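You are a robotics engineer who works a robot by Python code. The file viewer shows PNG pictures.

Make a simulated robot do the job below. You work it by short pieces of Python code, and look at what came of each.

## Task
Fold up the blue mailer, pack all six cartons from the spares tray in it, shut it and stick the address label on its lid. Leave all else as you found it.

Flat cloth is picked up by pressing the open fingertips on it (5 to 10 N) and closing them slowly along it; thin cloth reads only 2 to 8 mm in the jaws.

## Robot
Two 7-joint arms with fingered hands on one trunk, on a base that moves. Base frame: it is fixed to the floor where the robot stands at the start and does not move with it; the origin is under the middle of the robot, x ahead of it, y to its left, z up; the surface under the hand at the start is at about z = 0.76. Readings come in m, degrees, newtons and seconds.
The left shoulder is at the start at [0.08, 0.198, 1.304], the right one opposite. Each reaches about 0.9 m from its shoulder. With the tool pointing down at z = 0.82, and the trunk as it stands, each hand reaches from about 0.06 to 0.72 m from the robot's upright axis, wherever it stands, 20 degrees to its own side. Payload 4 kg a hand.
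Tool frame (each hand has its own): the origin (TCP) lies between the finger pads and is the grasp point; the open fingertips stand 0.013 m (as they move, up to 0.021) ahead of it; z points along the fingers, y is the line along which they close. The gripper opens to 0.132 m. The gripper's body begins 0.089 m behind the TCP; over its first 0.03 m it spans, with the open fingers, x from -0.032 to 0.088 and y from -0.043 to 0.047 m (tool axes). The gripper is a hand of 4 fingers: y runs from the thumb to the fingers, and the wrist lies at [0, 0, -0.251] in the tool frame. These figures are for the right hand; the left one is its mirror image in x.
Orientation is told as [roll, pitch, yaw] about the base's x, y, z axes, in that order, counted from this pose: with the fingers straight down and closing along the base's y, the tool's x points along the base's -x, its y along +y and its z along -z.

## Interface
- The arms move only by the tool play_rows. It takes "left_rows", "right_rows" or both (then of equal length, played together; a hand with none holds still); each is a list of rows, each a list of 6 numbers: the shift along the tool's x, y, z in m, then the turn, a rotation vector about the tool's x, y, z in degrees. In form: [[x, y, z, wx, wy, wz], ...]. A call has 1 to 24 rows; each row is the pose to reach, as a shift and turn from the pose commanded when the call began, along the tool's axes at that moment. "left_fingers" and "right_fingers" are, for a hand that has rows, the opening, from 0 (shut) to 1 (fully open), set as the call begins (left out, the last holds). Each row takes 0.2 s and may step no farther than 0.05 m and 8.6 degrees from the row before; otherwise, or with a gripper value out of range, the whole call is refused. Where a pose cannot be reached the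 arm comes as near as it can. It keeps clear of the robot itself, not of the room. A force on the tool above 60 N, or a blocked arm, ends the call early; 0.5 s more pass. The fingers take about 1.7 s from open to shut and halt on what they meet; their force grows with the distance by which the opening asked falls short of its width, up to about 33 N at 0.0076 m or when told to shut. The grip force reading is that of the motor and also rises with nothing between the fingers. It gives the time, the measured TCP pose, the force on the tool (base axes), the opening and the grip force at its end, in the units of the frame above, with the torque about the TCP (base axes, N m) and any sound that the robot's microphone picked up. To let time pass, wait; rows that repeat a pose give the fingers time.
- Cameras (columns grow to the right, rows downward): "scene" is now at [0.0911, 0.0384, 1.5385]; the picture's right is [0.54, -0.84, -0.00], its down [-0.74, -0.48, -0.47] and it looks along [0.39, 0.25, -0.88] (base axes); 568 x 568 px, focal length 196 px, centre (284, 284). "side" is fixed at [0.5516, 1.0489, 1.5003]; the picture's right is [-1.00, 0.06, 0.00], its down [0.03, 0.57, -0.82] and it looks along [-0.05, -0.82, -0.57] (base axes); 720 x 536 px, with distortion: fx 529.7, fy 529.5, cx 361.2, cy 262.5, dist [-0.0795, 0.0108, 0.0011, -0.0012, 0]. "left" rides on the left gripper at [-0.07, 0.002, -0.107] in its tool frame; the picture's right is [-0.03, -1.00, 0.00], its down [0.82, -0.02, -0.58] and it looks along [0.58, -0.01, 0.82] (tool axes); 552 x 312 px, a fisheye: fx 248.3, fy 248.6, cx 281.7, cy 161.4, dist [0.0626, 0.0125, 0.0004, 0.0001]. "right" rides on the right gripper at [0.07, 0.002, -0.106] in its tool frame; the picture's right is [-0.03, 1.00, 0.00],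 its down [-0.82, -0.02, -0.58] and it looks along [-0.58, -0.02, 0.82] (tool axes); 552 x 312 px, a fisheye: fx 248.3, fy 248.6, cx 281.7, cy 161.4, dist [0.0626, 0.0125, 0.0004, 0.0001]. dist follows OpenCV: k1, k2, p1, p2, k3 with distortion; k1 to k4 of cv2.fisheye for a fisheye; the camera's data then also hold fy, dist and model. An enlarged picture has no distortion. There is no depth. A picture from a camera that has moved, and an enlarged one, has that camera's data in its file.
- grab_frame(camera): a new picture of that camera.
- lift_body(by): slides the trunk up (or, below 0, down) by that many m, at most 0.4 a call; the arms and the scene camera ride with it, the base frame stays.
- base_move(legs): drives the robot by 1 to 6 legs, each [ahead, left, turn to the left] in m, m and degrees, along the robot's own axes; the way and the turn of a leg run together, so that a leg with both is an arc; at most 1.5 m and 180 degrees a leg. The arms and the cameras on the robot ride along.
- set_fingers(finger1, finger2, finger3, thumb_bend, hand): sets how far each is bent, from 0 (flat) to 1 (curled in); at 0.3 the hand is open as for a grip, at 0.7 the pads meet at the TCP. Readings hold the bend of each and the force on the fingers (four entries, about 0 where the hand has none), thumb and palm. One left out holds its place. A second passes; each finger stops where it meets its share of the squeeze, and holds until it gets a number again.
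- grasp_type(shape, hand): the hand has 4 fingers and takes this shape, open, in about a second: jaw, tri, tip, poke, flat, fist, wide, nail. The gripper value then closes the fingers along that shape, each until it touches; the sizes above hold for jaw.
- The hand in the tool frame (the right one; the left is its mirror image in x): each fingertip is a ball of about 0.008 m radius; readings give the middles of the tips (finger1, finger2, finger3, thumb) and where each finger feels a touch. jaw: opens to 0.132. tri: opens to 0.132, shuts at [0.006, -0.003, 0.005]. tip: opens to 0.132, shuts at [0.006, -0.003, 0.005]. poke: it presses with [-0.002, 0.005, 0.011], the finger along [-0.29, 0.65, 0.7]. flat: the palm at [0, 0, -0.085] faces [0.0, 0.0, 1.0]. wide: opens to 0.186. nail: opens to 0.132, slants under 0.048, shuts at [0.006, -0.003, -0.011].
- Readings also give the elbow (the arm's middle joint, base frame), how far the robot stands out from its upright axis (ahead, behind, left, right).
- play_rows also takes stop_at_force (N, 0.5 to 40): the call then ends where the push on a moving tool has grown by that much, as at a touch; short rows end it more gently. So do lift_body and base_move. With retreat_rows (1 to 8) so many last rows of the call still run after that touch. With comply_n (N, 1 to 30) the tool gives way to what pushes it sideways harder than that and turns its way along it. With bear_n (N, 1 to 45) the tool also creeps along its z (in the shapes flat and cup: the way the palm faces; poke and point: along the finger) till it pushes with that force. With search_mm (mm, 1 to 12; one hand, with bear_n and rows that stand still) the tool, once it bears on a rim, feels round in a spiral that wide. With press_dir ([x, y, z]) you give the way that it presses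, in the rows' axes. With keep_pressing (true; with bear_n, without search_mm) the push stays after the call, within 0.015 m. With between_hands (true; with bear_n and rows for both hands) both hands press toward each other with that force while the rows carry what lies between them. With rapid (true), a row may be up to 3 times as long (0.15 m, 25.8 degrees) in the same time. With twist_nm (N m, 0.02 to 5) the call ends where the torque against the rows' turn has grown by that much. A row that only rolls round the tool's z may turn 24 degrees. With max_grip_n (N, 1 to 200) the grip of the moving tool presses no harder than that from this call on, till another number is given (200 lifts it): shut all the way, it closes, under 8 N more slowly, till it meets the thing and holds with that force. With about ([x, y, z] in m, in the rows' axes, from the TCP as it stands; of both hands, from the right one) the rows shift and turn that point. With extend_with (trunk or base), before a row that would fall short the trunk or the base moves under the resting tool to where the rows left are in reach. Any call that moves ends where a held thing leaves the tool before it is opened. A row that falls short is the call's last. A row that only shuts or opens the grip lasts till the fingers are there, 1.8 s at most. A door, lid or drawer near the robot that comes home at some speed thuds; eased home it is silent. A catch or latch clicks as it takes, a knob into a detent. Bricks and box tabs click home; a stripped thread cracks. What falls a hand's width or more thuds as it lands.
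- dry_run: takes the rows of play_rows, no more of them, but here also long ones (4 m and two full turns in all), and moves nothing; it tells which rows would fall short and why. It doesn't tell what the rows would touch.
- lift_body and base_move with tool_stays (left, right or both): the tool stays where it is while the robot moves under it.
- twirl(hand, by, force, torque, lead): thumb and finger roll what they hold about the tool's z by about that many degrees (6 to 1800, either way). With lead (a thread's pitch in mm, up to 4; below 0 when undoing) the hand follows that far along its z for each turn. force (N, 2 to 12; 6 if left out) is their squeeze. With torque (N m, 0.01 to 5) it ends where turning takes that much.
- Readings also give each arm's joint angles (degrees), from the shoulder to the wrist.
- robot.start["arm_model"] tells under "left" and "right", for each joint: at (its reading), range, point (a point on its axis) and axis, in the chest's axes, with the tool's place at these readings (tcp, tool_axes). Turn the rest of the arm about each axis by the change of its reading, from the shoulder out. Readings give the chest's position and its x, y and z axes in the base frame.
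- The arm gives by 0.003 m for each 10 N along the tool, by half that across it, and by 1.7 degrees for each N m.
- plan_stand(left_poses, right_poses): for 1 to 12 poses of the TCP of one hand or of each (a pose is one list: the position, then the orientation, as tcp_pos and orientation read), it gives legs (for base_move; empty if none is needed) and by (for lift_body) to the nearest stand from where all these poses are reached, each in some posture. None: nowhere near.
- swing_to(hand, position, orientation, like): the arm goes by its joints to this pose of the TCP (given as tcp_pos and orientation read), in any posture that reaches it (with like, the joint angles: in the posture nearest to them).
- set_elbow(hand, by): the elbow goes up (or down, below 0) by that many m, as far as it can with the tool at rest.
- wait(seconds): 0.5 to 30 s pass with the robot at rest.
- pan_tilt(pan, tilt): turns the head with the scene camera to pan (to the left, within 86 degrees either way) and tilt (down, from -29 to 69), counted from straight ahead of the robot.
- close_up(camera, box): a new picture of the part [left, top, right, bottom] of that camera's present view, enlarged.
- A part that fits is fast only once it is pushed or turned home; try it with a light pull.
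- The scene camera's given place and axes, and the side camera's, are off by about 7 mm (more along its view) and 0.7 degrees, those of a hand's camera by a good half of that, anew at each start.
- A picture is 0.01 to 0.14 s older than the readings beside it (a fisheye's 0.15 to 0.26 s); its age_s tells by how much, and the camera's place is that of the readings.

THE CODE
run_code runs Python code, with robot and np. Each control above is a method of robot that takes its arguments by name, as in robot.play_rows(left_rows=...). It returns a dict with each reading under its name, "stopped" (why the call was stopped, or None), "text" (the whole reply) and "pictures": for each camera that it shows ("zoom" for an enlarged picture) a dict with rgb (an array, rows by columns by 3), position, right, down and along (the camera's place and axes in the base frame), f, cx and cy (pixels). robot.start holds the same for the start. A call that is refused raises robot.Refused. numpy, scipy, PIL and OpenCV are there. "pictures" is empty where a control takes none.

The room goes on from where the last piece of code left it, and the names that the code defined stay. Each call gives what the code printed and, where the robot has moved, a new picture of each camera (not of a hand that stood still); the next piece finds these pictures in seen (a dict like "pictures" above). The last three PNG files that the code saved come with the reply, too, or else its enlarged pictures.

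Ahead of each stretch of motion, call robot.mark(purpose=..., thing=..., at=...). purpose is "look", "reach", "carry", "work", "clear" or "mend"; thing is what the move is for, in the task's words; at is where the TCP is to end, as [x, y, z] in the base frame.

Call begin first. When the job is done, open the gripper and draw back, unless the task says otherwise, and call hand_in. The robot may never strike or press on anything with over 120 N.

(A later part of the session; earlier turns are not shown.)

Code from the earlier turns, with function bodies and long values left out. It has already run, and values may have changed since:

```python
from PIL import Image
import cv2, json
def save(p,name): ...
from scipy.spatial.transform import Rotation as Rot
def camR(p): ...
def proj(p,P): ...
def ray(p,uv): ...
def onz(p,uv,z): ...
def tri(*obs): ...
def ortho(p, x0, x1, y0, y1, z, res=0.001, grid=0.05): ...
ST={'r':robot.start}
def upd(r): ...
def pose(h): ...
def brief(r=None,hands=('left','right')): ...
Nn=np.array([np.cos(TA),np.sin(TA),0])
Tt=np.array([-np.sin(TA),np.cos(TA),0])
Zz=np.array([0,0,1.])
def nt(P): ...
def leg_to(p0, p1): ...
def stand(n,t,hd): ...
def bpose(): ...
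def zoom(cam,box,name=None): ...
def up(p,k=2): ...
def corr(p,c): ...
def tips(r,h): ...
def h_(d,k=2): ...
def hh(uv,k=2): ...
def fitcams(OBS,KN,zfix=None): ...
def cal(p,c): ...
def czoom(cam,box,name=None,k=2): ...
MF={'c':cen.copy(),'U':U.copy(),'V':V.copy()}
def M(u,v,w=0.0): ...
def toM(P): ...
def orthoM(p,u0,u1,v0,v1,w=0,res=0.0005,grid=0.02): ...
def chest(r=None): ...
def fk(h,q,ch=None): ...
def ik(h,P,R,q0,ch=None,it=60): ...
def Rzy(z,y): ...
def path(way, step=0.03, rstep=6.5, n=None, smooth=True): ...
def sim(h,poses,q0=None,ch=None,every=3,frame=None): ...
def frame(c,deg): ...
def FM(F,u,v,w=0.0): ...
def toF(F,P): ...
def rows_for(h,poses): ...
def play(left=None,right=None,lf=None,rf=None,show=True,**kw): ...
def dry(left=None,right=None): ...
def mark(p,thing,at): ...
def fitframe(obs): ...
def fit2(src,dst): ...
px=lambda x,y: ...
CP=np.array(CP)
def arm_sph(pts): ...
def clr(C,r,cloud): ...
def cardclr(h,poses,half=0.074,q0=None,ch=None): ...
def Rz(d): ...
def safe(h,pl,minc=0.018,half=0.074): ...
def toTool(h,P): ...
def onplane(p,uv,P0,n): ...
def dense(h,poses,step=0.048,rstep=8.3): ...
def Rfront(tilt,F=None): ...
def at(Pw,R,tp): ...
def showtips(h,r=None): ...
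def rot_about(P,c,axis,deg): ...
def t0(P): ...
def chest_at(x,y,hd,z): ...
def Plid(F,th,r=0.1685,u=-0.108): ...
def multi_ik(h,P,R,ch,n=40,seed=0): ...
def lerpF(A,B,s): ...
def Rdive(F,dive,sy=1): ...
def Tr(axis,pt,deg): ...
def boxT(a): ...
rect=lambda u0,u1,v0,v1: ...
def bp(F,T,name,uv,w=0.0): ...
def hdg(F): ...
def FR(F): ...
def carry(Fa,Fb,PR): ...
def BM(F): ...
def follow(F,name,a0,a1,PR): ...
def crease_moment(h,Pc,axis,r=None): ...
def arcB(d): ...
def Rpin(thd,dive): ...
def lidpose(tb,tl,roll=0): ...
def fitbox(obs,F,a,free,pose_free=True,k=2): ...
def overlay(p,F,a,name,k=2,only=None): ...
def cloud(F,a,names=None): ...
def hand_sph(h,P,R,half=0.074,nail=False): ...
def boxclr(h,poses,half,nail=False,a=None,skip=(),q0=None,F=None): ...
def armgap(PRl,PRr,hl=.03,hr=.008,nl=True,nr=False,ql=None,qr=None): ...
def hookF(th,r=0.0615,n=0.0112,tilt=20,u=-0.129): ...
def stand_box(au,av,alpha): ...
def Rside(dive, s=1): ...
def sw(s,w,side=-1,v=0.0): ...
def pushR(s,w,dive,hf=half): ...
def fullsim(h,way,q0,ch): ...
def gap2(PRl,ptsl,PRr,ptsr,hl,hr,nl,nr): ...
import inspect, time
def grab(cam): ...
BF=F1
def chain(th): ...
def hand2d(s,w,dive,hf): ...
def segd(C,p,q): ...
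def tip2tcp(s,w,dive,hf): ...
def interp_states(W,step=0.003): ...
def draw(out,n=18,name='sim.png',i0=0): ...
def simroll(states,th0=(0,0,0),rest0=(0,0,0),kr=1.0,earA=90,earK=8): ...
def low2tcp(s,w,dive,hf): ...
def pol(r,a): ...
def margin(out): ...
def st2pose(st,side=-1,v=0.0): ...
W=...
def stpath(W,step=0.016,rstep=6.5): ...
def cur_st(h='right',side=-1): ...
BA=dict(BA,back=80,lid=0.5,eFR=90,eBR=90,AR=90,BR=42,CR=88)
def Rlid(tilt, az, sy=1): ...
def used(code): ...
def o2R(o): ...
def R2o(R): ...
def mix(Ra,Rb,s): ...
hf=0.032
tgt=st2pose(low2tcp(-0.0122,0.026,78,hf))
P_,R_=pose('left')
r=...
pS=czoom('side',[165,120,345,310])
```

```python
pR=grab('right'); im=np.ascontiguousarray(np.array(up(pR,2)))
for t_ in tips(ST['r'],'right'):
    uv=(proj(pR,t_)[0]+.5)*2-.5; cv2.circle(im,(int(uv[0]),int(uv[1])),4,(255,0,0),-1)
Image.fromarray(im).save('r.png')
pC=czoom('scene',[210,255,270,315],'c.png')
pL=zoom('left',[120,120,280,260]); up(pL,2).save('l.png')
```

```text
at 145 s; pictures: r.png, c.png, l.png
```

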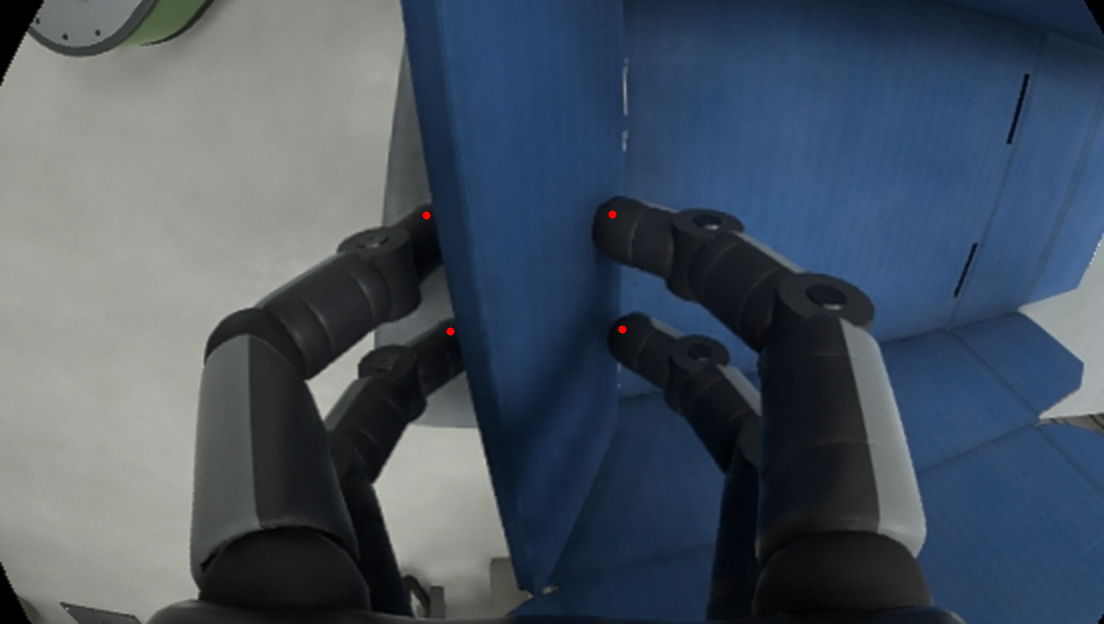

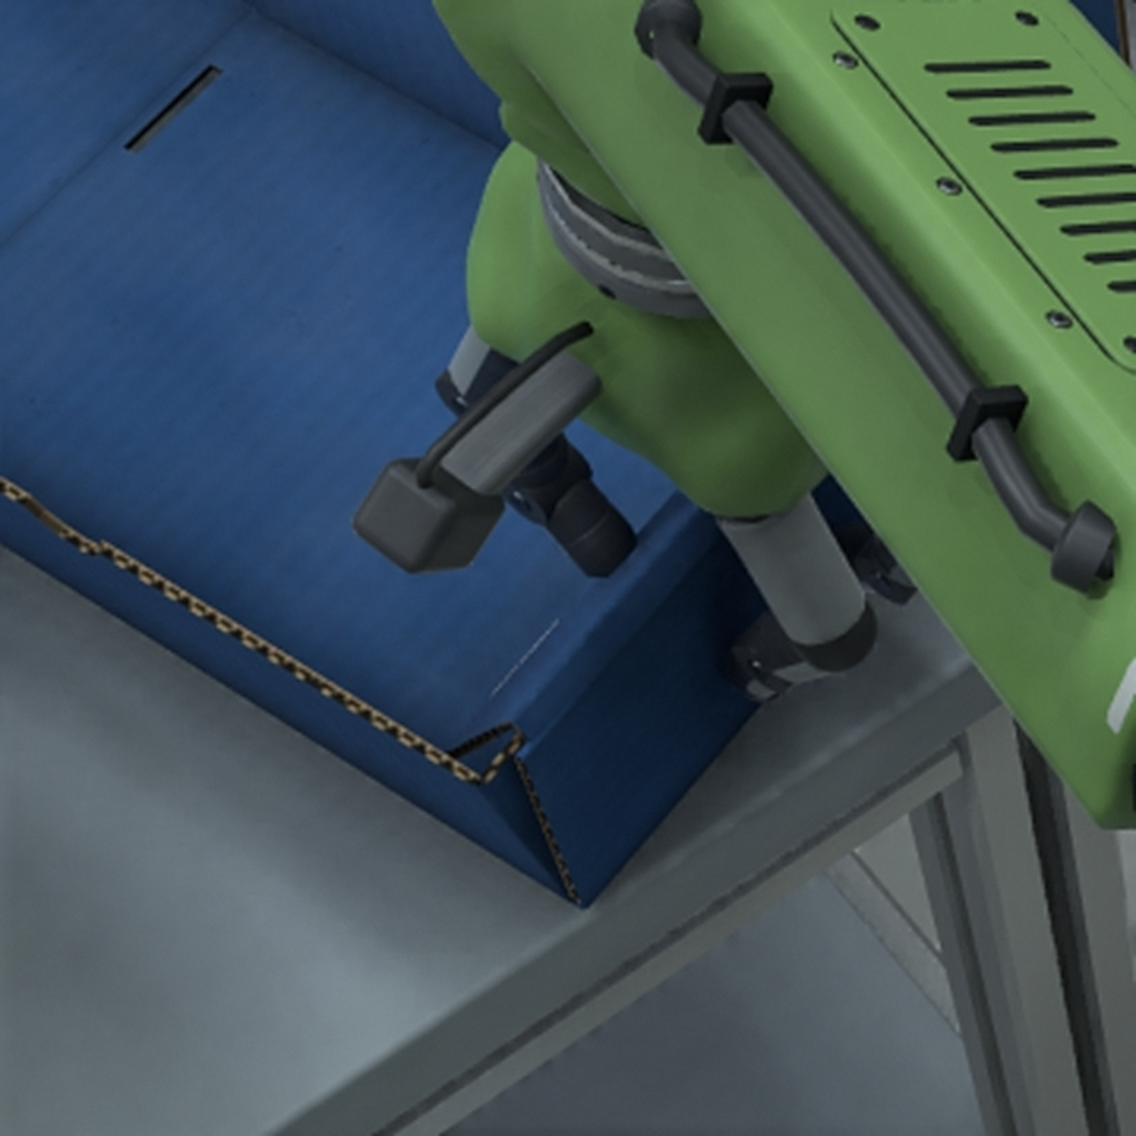

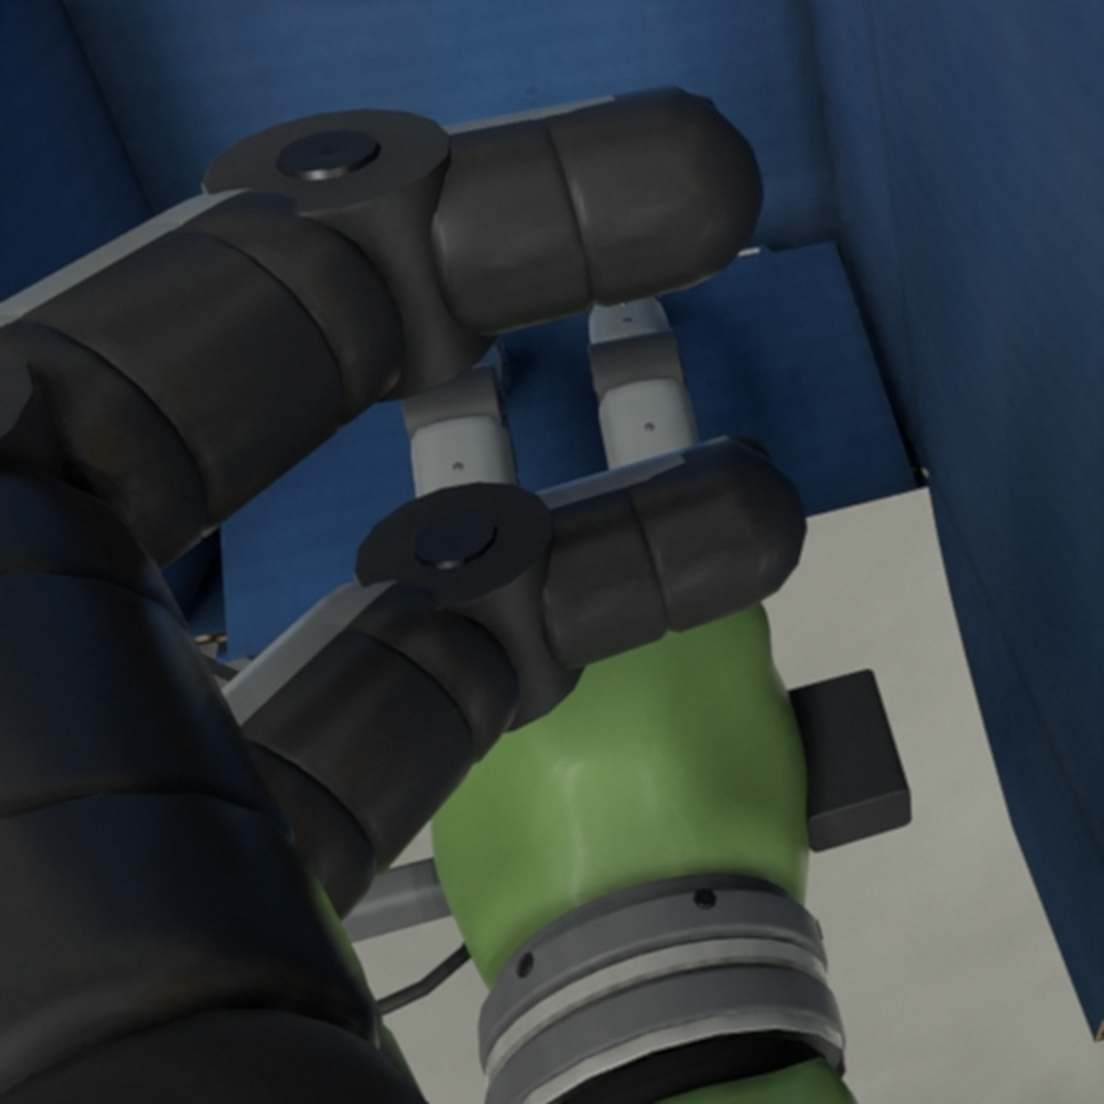

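```python
tgt=st2pose((0.001,0.033,86,0.013),v=-0.002)
mark('work','press the right inner panel down, tabs into the slots',tgt[0])
r=play(right=path([pose('right'),tgt],n=4)+[tgt]*2,rf=0.0,max_grip_n=22); showtips('right'); print(r['right_bend'],r['right_fingertips'])
pS=czoom('side',[165,120,345,310]); overlay(pS,BF,dict(BA,back=88),'s.png'); up(grab('right'),2).save('r.png'); pC=czoom('scene',[210,255,270,315],'c.png')
```

```text
t 146.5 stopped: None | base [0.8883, -0.8125, 77.5] chest z 1.2976
  left [0.804, -0.0726, 1.0267] [-21.2, -3.7, 132.3] F [0.6, -0.1, 0.5] open 0.05 grip 0.2 ff [0.0, 0.0, 0.0, 0.0, 0.0, 0.0] elbow [0.7312, -0.4347, 1.1511] q [9.0, 30.3, 47.9, 39.3, 149.5, 122.9, -83.4]
  right [0.8641, -0.2221, 0.799] [4.9, -0.1, 42.5] F [-1.9, 0.2, 4.3] open 0.0347 grip 22.1 ff [17.6, 19.5, 17.7, 0.0, 17.5, 0.0] elbow [0.9905, -0.5158, 1.1257] q [-34.9, 44.2, 18.1, 19.3, 29.0, -91.7, 6.6]
  TEXT: right joints allow a turn about the tool's z of: [170.0, -180.0] | stops so far: 2
  tips [[-0.1116, -0.0186, 0.0338], [-0.1111, 0.0176, 0.0327], [-0.1502, 0.0172, 0.0295], [-0.1517, -0.0198, 0.0296]] F(uvw) [ 1.4 -1.3  4.3] ff [17.6, 19.5, 17.7, 0.0, 17.5, 0.0]
  touch [[0.017, 0.0074, 0.0067], [-0.0188, 0.008, 0.007], [-0.0177, -0.0225, 0.0042], [0.0186, -0.024, 0.0048]]
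[0.69, 0.68, 0.58, 0.56] [[0.0182, 0.011, 0.0026], [-0.018, 0.0113, 0.0038], [-0.0175, -0.0279, 0.0037], [0.0195, -0.0293, 0.0034]]
at 147 s; pictures: scene, right, side, s.png, r.png, c.png
```

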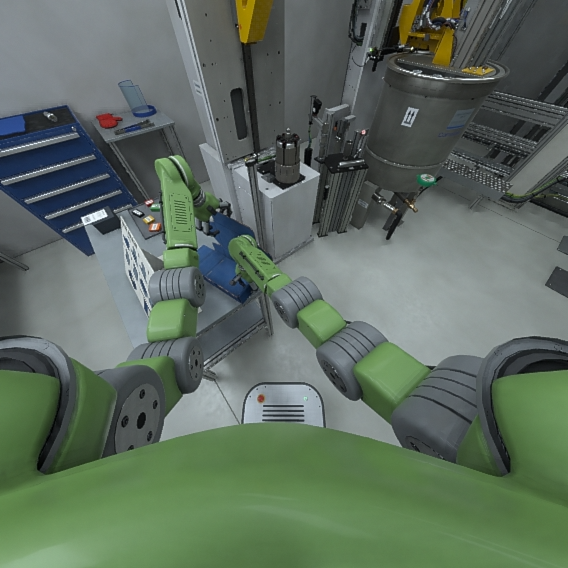

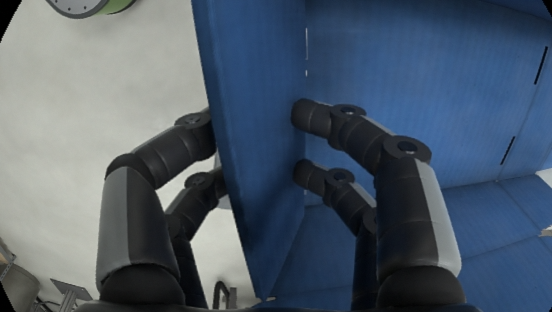

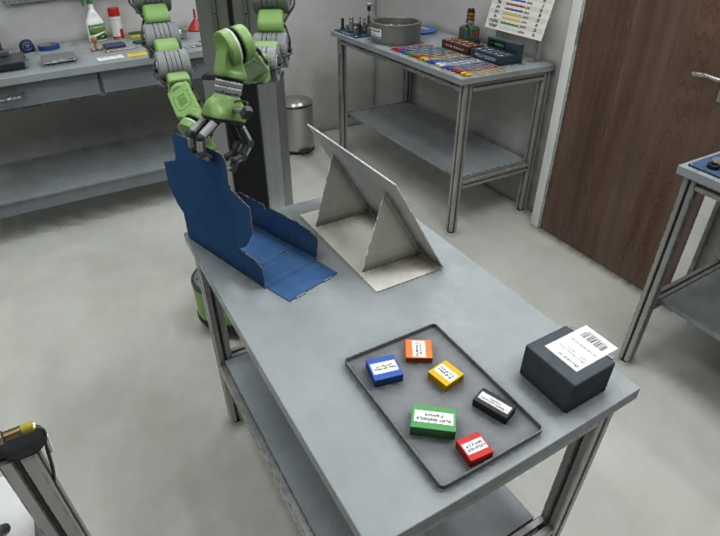

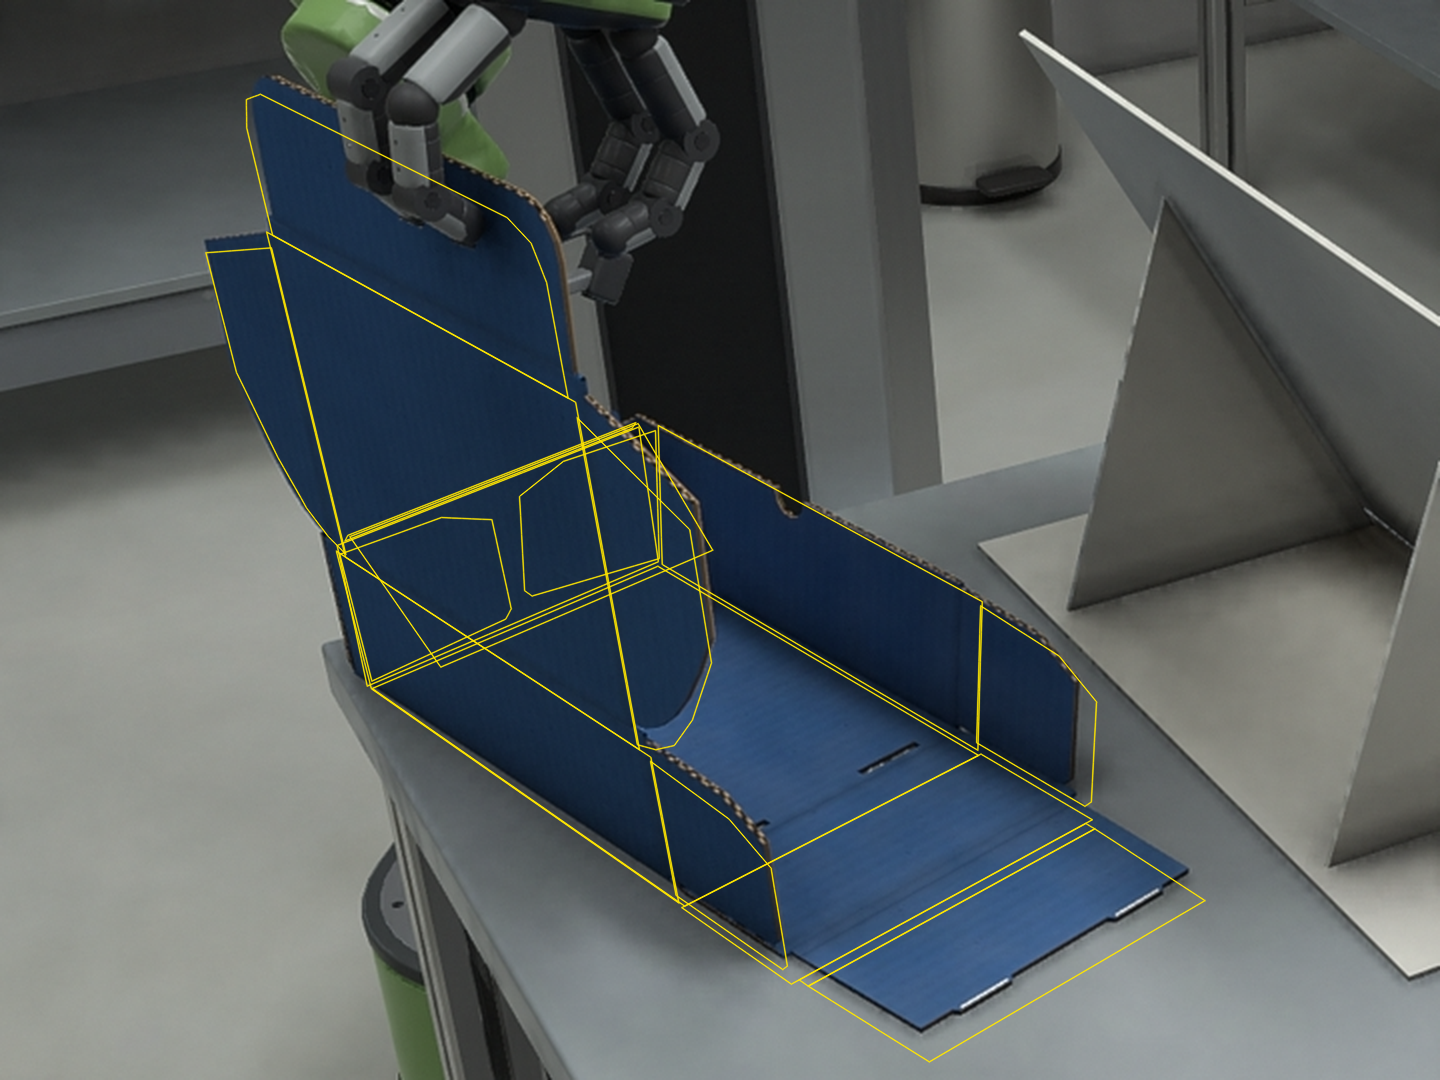

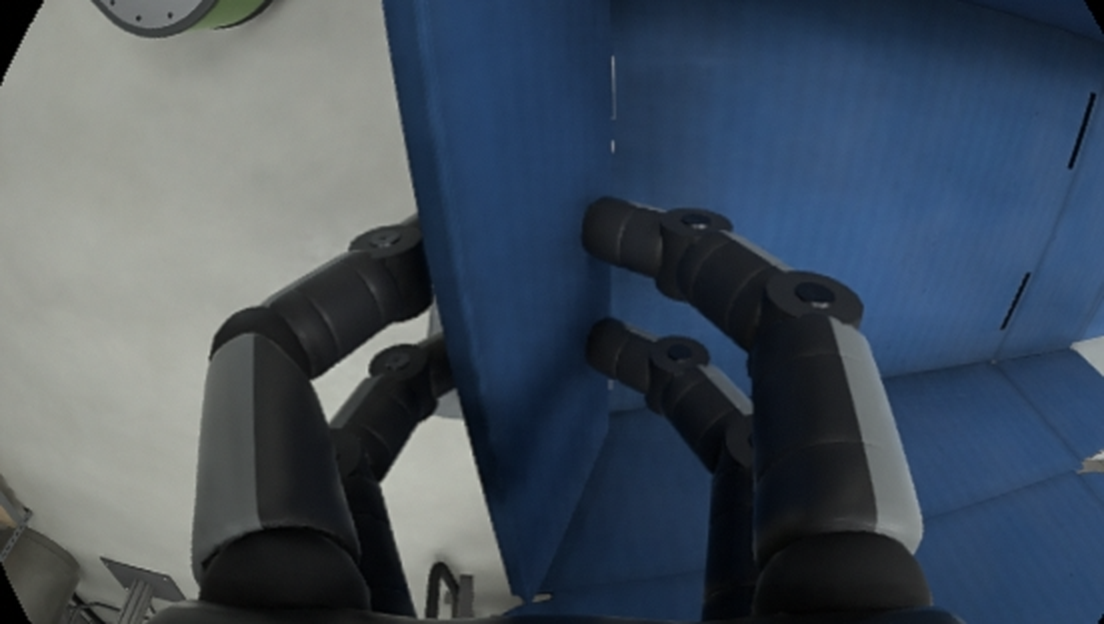

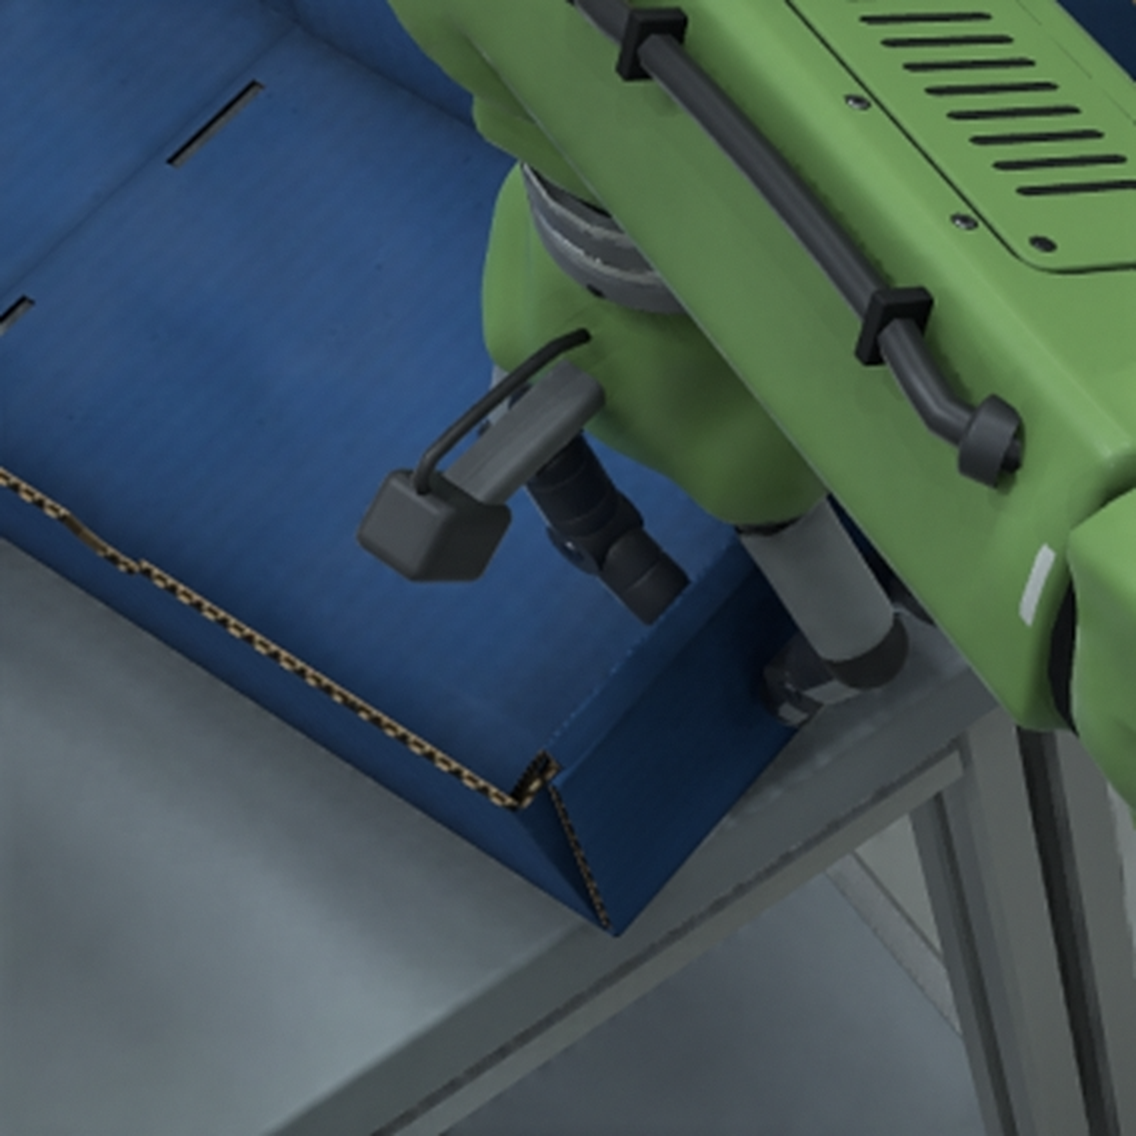

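```python
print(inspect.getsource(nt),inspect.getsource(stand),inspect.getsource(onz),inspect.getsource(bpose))
pC=czoom('scene',[200,100,500,400]); up(pC,2).save('c.png')
c_=np.array([nt(p_) for p_ in CP]); print('card n',c_[:,0].min(),c_[:,0].max(),'t',c_[:,1].min(),c_[:,1].max(),CP[:,2].max(),len(CP))
for z0 in(0.77,0.80,0.85,0.9,0.95,1.0): 
    m_=CP[:,2]>z0; print(z0,np.round([c_[m_,0].min(),c_[m_,0].max(),c_[m_,1].min(),c_[m_,1].max()],3))
print(nt(pose('right')[0]),nt(BF['c']))
pL=robot.grab_frame(camera='left')['pictures']['left']; up(pL,2).save('l.png')
```

```text
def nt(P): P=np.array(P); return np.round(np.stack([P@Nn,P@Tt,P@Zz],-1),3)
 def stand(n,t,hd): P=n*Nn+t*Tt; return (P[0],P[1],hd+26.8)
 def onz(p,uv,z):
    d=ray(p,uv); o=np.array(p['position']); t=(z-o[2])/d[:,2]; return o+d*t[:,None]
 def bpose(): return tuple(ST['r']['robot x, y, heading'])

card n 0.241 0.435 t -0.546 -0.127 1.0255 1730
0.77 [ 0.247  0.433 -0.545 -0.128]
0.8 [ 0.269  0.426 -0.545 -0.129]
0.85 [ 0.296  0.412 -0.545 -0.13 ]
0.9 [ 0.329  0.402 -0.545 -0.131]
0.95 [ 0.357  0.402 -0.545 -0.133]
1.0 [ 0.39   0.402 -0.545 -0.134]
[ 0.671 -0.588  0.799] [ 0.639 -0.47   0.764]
at 147 s; pictures: c.png, l.png
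```

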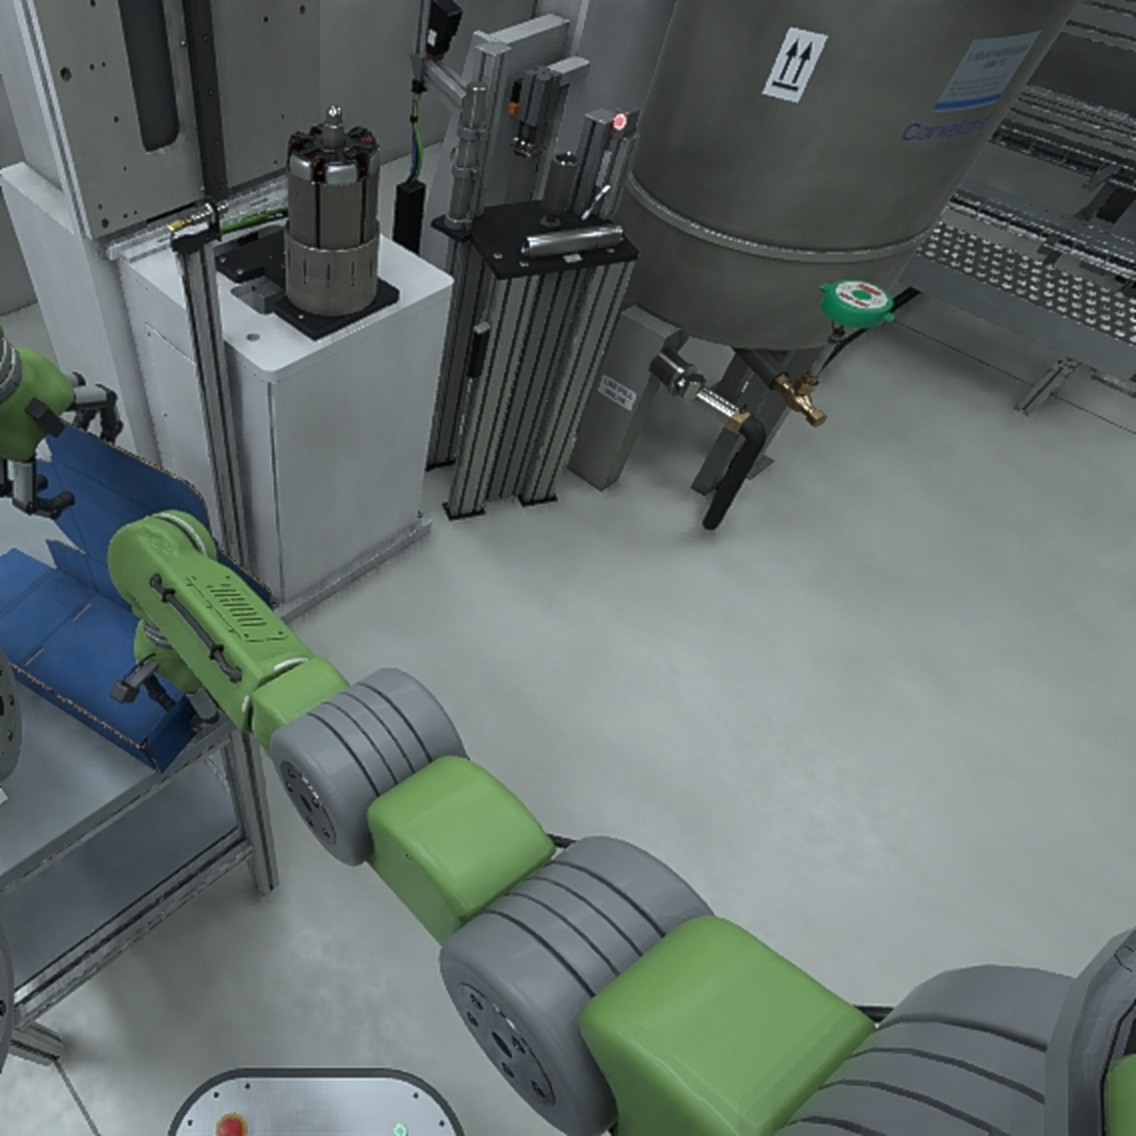

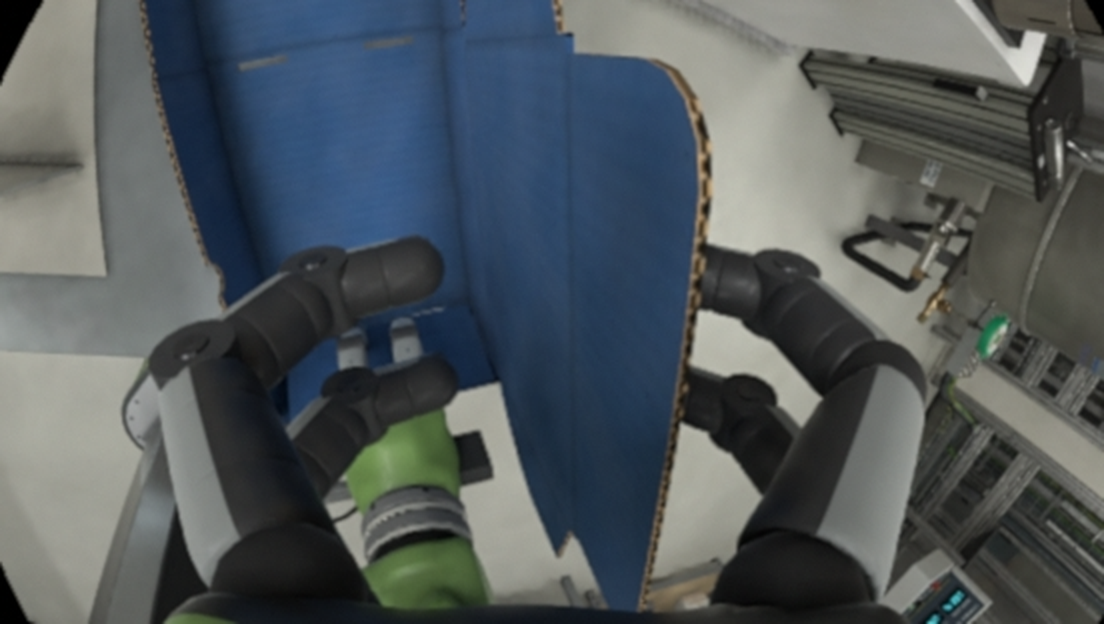

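```python
for nm,uv in [('mach near',(275,630)),('mach right',(432,535)),('col',(450,520)),('col2',(556,500)),('hose',(710,528)),('tank leg',(605,490)),('rack',(1022,412)),('table leg',(268,893))]:
    print(nm,nt(onz(pC,[hh(uv,2)],0.0)[0]))
pSf=czoom('side',[0,380,200,536]); up(pSf,2).save('s.png')
def Gframe(nR,tR,beta):
    Uh=206.8+beta; a=np.radians(Uh); U=np.array([np.cos(a),np.sin(a),0]); c=nR*Nn+tR*Tt+0.122*U; return frame([c[0],c[1],0.7635],Uh)
def Lposes():
    RE=Rzy(-np.cos(np.radians(45))*MF['U']-np.sin(np.radians(45))*Zz,MF['V'])
    if (-RE[:,0])[2]<0: RE=Rzy(RE[:,2],-MF['V'])
    return RE,[(M(0.25,0,0.07),RE),(M(0.18,0,0.04),RE),(M(0.115,0,0.041),RE),(M(0.165,0,0.047),RE),(M(0.235,0,0.058),mix(RE,Rside(42,-1),0.5)),(M(0.305,0,0.032),Rside(42,-1))]+[st2pose(s,side=1) for s in W]
Gt=Gframe(0.73,-0.46,45); MF.update(Gt)
RE,LP=Lposes(); print(np.round(np.degrees(Rot.from_matrix(RE.T@Rside(42,-1)).as_rotvec())))
ch=chest_at(*stand(0.80,-1.05,100)[:2],126.8,1.297)
for q in multi_ik('left',*LP[1],ch,n=60): print(np.round(q).astype(int))
print('right');
for q in multi_ik('right',*st2pose((0.003,0.033,86,0.013)),ch,n=40): print(np.round(q).astype(int))
MF.update(BF)
```

```text
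mach near [ 1.154 -0.066  0.   ]
mach right [ 1.706 -0.082  0.   ]
col [ 1.788 -0.073  0.   ]
col2 [ 2.088 -0.213  0.   ]
hose [ 2.342 -0.569  0.   ]
tank leg [ 2.233 -0.278  0.   ]
rack [ 3.564 -0.905  0.   ]
table leg [ 0.718 -0.607  0.   ]
[-2. -2. 90.]
[  34  -52   88   41 -164   97  142]
[  34    3  -23  121   86 -120   49]
right
[-16  41  -6  60 143 119  31]
[ -16   27   38   20   37 -105  -76]
at 147 s; pictures: s.png
```

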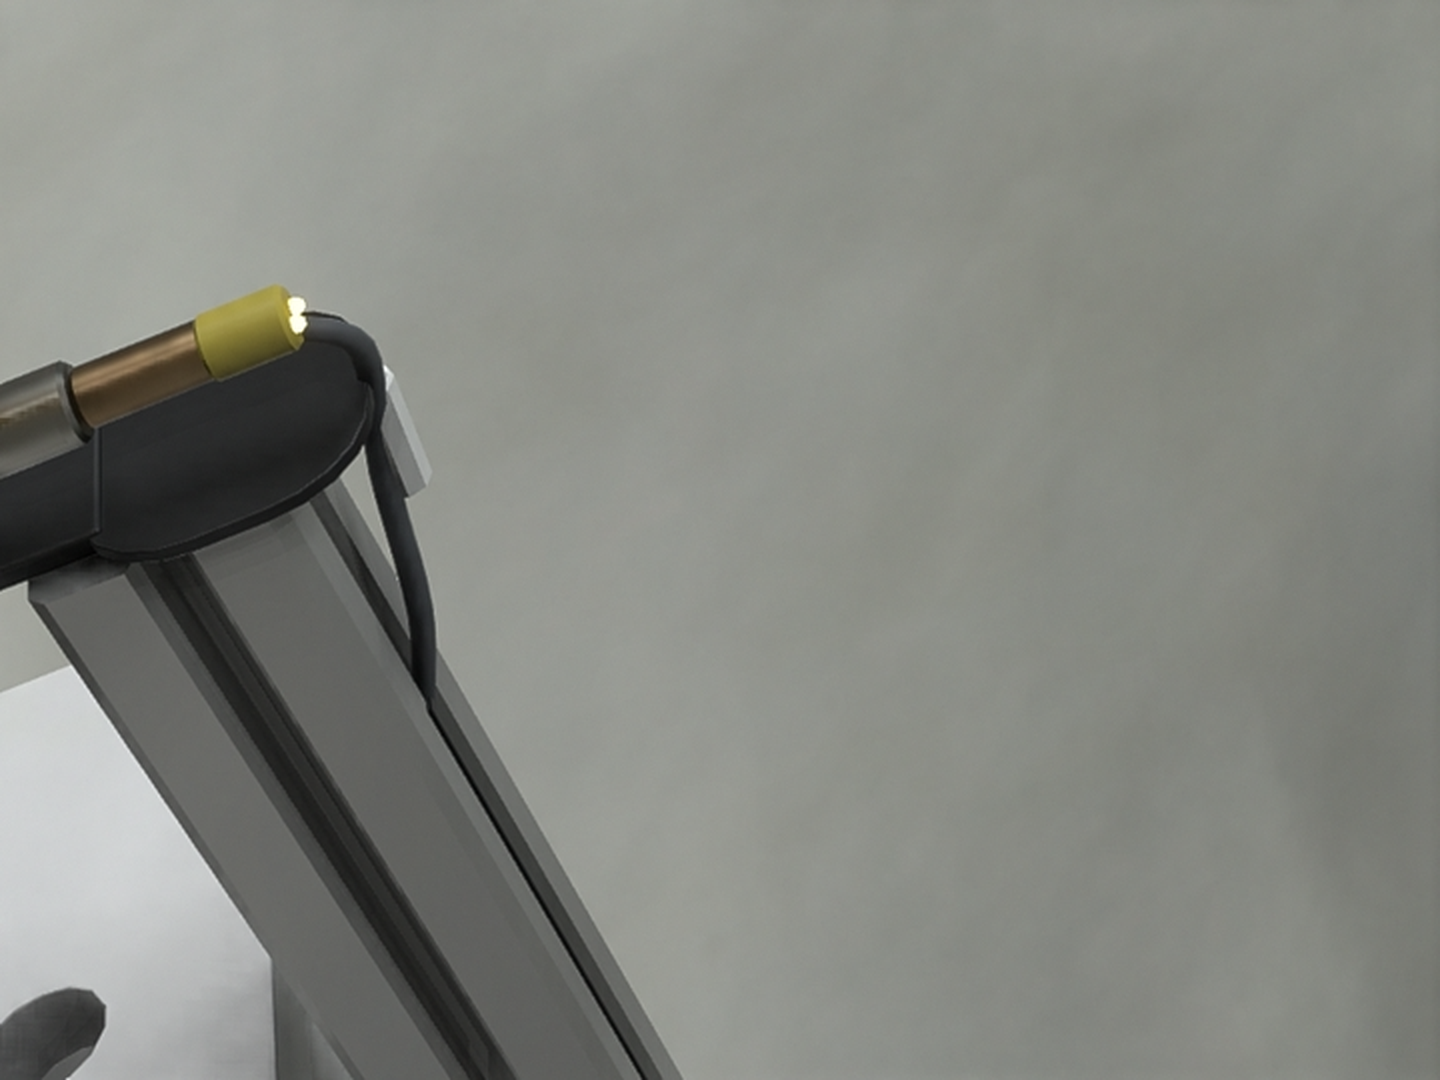

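```python
def evalstand(G,bn,bt,bh,z,verbose=False,ql=(20,-5,30,80,70,-100,40)):
    MF.update(G); RE,LP=Lposes(); x,y,h=stand(bn,bt,bh); ch=chest_at(x,y,h,z)
    PRr=st2pose((0.003,0.033,86,0.013)); qr,er=ik('right',*PRr,[-16,27,38,20,37,-105,-76],ch); pr_=fk('right',qr,ch)[2]
    dr=np.linalg.norm((pr_[5]-pr_[1])[:2]); q=np.array(ql,float); rows=[]
    for k in ([0,2,5,7,8,10,13,15,17] if not verbose else range(len(LP))):
        q,e=ik('left',*LP[k],q,ch); p_=fk('left',q,ch)[2]; d=np.linalg.norm((p_[5]-p_[1])[:2]); db=np.linalg.norm((p_[5]-ch[0])[:2])
        rows.append((e,d,db,*q))
        if verbose: print(k,np.round(toM(LP[k][0]),3),np.round(q).astype(int),'err %.3f wr-sh %.2f wr-axis %.2f'%(e,d,db),'gap %.3f'%gap2(LP[k],p_,PRr,pr_,0.04,0.015,False,False),'card %.3f'%min(clr(*hand_sph('left',*LP[k],0.1 if k<2 else 0.04),CP),clr(*arm_sph(p_),CP)))
    rows=np.array(rows); MF.update(BF)
    return dict(er=er,dr=dr,el=rows[:,0].max(),dmin=rows[:,1].min(),dmax=rows[:,1].max(),j6=rows[:,8].min(),j5=np.abs(rows[:,7]).max(),j7=(rows[:,9].min(),rows[:,9].max()),q2=rows[:,4].min(),qr=qr)
t_=time.time(); RES=[]
for beta,tR in((30,-0.51),(42,-0.47),(55,-0.43)):
    G=Gframe(0.725,tR,beta)
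    for bn in(0.75,0.85,0.95,1.05):
        for bt in(-1.08,-0.98,-0.9):
            if np.hypot(max(0,bn-0.755),bt+0.615)<0.36: continue
            for bh in(90,105,120,135):
                d=evalstand(G,bn,bt,bh,1.297)
                if d['er']<1e-3 and d['el']<1e-3: RES.append((min(d['dmin']-0.25,0.6-d['dmax'],0.6-d['dr']),beta,tR,bn,bt,bh,d))
RES.sort(key=lambda x:-x[0]); print(time.time()-t_,len(RES))
for x_ in RES[:14]: d=x_[-1]; print(np.round(x_[:-1],3),'dr %.2f dmin %.2f dmax %.2f j6 %d j5 %d q2 %d'%(d['dr'],d['dmin'],d['dmax'],d['j6'],d['j5'],d['q2']),np.round(d['j7']),np.round(d['qr']).astype(int))
```

```text
12.681976795196533 40
[  0.144  42.     -0.47    0.85   -0.98  135.   ] dr 0.38 dmin 0.39 dmax 0.44 j6 -138 j5 100 q2 -5 [-82.  46.] [  14  -28   76   45   42 -116  -62]
[  0.143  30.     -0.51    0.75   -0.98  135.   ] dr 0.30 dmin 0.39 dmax 0.45 j6 -141 j5 103 q2 -4 [-84.  46.] [  27  -51   83   60   42 -115  -64]
[  0.138  30.     -0.51    0.75   -1.08  120.   ] dr 0.43 dmin 0.43 dmax 0.46 j6 -131 j5 97 q2 1 [-88.  44.] [  11  -11   68   35   41 -114  -63]
[ 1.26e-01  5.50e+01 -4.30e-01  9.50e-01 -9.80e-01  1.35e+02] dr 0.47 dmin 0.39 dmax 0.44 j6 -131 j5 96 q2 -8 [-79.  47.] [   6    1   60   30   40 -112  -69]
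[  0.115  30.     -0.51    0.75   -1.08  105.   ] dr 0.49 dmin 0.38 dmax 0.43 j6 -142 j5 103 q2 -7 [-81.  47.] [  -7    5   57   28   40 -110  -62]
[ 1.03e-01  4.20e+01 -4.70e-01  7.50e-01 -1.08e+00  1.35e+02] dr 0.44 dmin 0.40 dmax 0.50 j6 -116 j5 87 q2 -4 [-78.  48.] [  32  -11   66   37   42 -117  -80]
[ 1.01e-01  4.20e+01 -4.70e-01  7.50e-01 -1.08e+00  1.20e+02] dr 0.48 dmin 0.35 dmax 0.44 j6 -123 j5 90 q2 -15 [-74.  49.] [  12    2   58   31   41 -113  -77]
[ 9.4e-02  4.2e+01 -4.7e-01  8.5e-01 -9.8e-01  1.2e+02] dr 0.43 dmin 0.34 dmax 0.41 j6 -149 j5 107 q2 -15 [-77.  49.] [  -5  -13   69   36   41 -114  -60]
[ 9.20e-02  5.50e+01 -4.30e-01  8.50e-01 -1.08e+00  1.35e+02] dr 0.51 dmin 0.36 dmax 0.50 j6 -111 j5 83 q2 -9 [-74.  51.] [  22   13   50   27   39 -111  -86]
[ 9.20e-02  3.00e+01 -5.10e-01  8.50e-01 -9.80e-01  1.05e+02] dr 0.45 dmin 0.34 dmax 0.48 j6 -164 j5 120 q2 -13 [-101.   49.] [ -24   -7   67   31   40 -110  -46]
[ 9.0e-02  3.0e+01 -5.1e-01  7.5e-01 -9.8e-01  1.2e+02] dr 0.34 dmin 0.34 dmax 0.41 j6 -153 j5 110 q2 -15 [-78.  49.] [   5  -39   81   51   42 -115  -57]
[ 8.50e-02  4.20e+01 -4.70e-01  8.50e-01 -1.08e+00  1.20e+02] dr 0.51 dmin 0.42 dmax 0.46 j6 -129 j5 95 q2 0 [-84.  45.] [   2   15   49   24   38 -108  -69]
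[ 7.70e-02  4.20e+01 -4.70e-01  7.50e-01 -9.80e-01  1.35e+02] dr 0.34 dmin 0.33 dmax 0.40 j6 -132 j5 96 q2 -20 [-74.  49.] [  29  -39   79   54   43 -118  -76]
[ 7.4e-02  5.5e+01 -4.3e-01  9.5e-01 -9.8e-01  1.2e+02] dr 0.53 dmin 0.35 dmax 0.39 j6 -142 j5 102 q2 -16 [-76.  49.] [ -11   19   45   22   38 -107  -70]
at 147 s; pictures: none, as the robot has not moved
```

```python
pS=czoom('side',[165,120,345,310])
obs=[(pS,(921,1029),'CL',(0.2806,0.0757)),(pS,(1189,870),'CL',(0.2806,-0.0757)),(pS,(1077,682),'eFL',(0.2,-0.139)),(pS,(766,838),'eBL',(0.2,0.139)),(pS,(205,240),'dR',(-0.181,0.287)),(pS,(888,758),'base',(0.1192,-0.0431),0.0),(pS,(697,500),'dL',(0.181,0.287))]
BF,BA=fitbox(obs,BF,dict(BA,back=88,AR=88,BR=80,CR=85),['front','back','lid']); MF.update(BF)
print('right TCP in box',toM(pose('right')[0]).round(4),'y',(BM(BF).T@pose('right')[1][:,1]).round(3))
pF=czoom('side',[280,180,460,315]); up(pF,2).save('f.png')
Gt=Gframe(0.725,-0.47,42)
print(evalstand(Gt,0.85,-1.07,127,1.297,verbose=True))
```

```text
centre(M0) [-0.1719  0.0225] hdg 133.5 {'front': np.float64(85.5), 'back': np.float64(90.4), 'lid': np.float64(0.1)} res mm [1.1 0.6 1.7 0.9 2.  0.6 0.1]
right TCP in box [-0.1045  0.0019  0.0355] y [0.996 0.018 0.085]
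0 [0.25 0.   0.07] [  12    2   30   65   89 -124   44] err 0.000 wr-sh 0.44 wr-axis 0.58 gap 0.239 card 0.111
1 [ 0.18 -0.    0.04] [   3    4   25   64   81 -110   39] err 0.000 wr-sh 0.43 wr-axis 0.55 gap 0.233 card 0.054
2 [ 0.115 -0.     0.041] [  -6    6   23   63   76 -102   41] err 0.000 wr-sh 0.44 wr-axis 0.54 gap 0.169 card 0.099
3 [ 0.165 -0.     0.047] [   1    4   25   65   80 -109   41] err 0.000 wr-sh 0.43 wr-axis 0.55 gap 0.218 card 0.103
4 [ 0.235 -0.     0.058] [  11    5   22   69   88 -121   -3] err 0.000 wr-sh 0.43 wr-axis 0.57 gap 0.240 card 0.133
5 [ 0.305 -0.     0.032] [  20   13   12   65   92 -127  -55] err 0.000 wr-sh 0.45 wr-axis 0.61 gap 0.251 card 0.177
6 [ 0.328  0.    -0.015] [  24   21    4   54   88 -119  -70] err 0.000 wr-sh 0.46 wr-axis 0.62 gap 0.264 card 0.185
7 [ 0.319 -0.    -0.049] [  23   28   -3   44   84 -110  -82] err 0.000 wr-sh 0.46 wr-axis 0.62 gap 0.273 card 0.180
8 [ 0.282  0.    -0.061] [  19   30   -6   40   84 -103  -86] err 0.000 wr-sh 0.45 wr-axis 0.61 gap 0.271 card 0.157
9 [ 0.276 -0.    -0.003] [  19   19    4   58   91 -117  -67] err 0.000 wr-sh 0.45 wr-axis 0.60 gap 0.256 card 0.153
10 [0.238 0.    0.043] [  14   12   10   68   94 -120  -55] err 0.000 wr-sh 0.44 wr-axis 0.59 gap 0.246 card 0.149
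11 [ 0.197 -0.     0.065] [   8   10   12   72   93 -117  -49] err 0.000 wr-sh 0.43 wr-axis 0.57 gap 0.237 card 0.137
12 [ 0.156 -0.     0.079] [   3    9   13   74   90 -113  -46] err 0.000 wr-sh 0.43 wr-axis 0.55 gap 0.197 card 0.128
13 [ 0.119 -0.     0.085] [  -5   10   15   77   81 -111  -38] err 0.000 wr-sh 0.44 wr-axis 0.54 gap 0.159 card 0.130
14 [0.112 0.    0.075] [ -14   12   18   76   67 -119  -26] err 0.000 wr-sh 0.46 wr-axis 0.53 gap 0.143 card 0.121
15 [ 0.109 -0.     0.058] [ -19   16   17   71   57 -122  -21] err 0.000 wr-sh 0.48 wr-axis 0.53 gap 0.137 card 0.111
16 [0.108 0.    0.039] [ -21   19   15   68   51 -119  -21] err 0.000 wr-sh 0.48 wr-axis 0.53 gap 0.134 card 0.107
17 [0.122 0.    0.034] [ -20   17   15   69   52 -119  -23] err 0.000 wr-sh 0.48 wr-axis 0.53 gap 0.148 card 0.107
{'er': np.float64(7.806290076826577e-06), 'dr': np.float64(0.48272786751436647), 'el': np.float64(0.00011413979536981649), 'dmin': np.float64(0.43200125911791615), 'dmax': np.float64(0.4831581429464584), 'j6': np.float64(-126.67511500123791), 'j5': np.float64(94.34221297410812), 'j7': (np.float64(-86.43854238967948), np.float64(43.89013490005534)), 'q2': np.float64(2.428096853999186), 'qr': array([   9.59905056,    4.10298901,   57.47823541,   28.57782062,
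         40.01243888, -111.33273573,  -68.33595023])}
at 147 s; pictures: f.png
```

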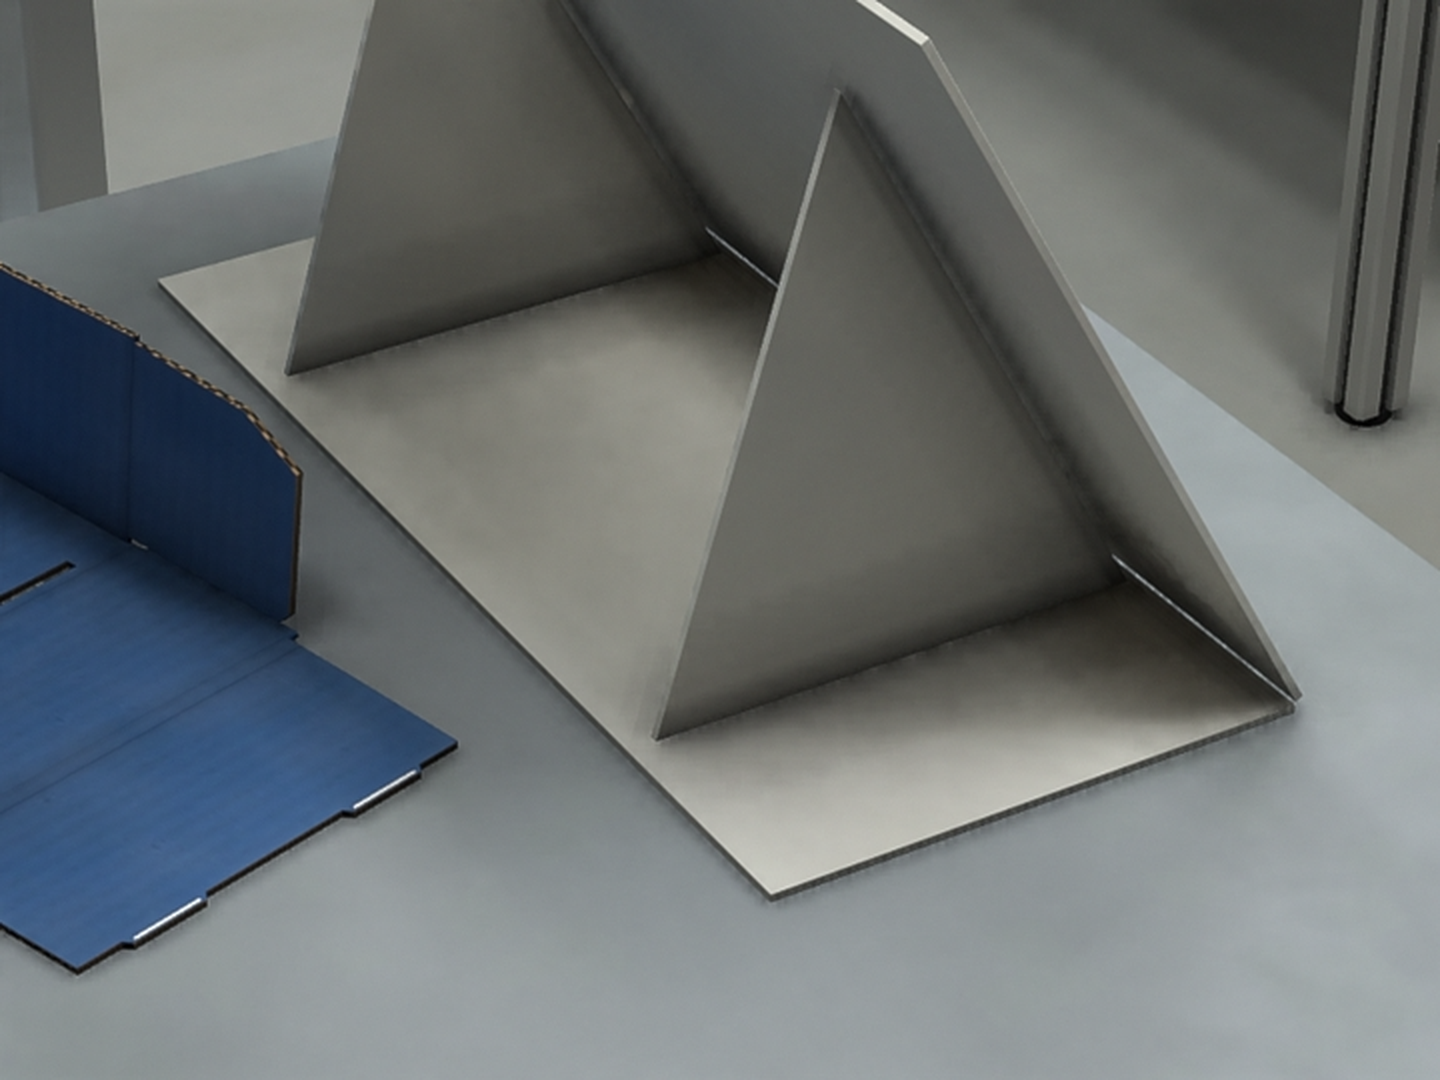

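```python
pC2=czoom('scene',[232,286,252,306]); up(pC2,2).save('c.png')
pZ=czoom('right',[215,235,315,312]); up(pZ,2).save('r.png')
pL=zoom('left',[150,120,260,210]); up(pL,2).save('l.png')
print([nt(onz(pF,[hh(uv,2)],0.7635)[0]) for uv in[(160,281),(770,893),(1292,705)]])
```

```text
[array([ 0.445, -0.548,  0.764]), array([ 0.444, -0.13 ,  0.764]), array([ 0.255, -0.13 ,  0.764])]
at 147 s; pictures: c.png, r.png, l.png
```

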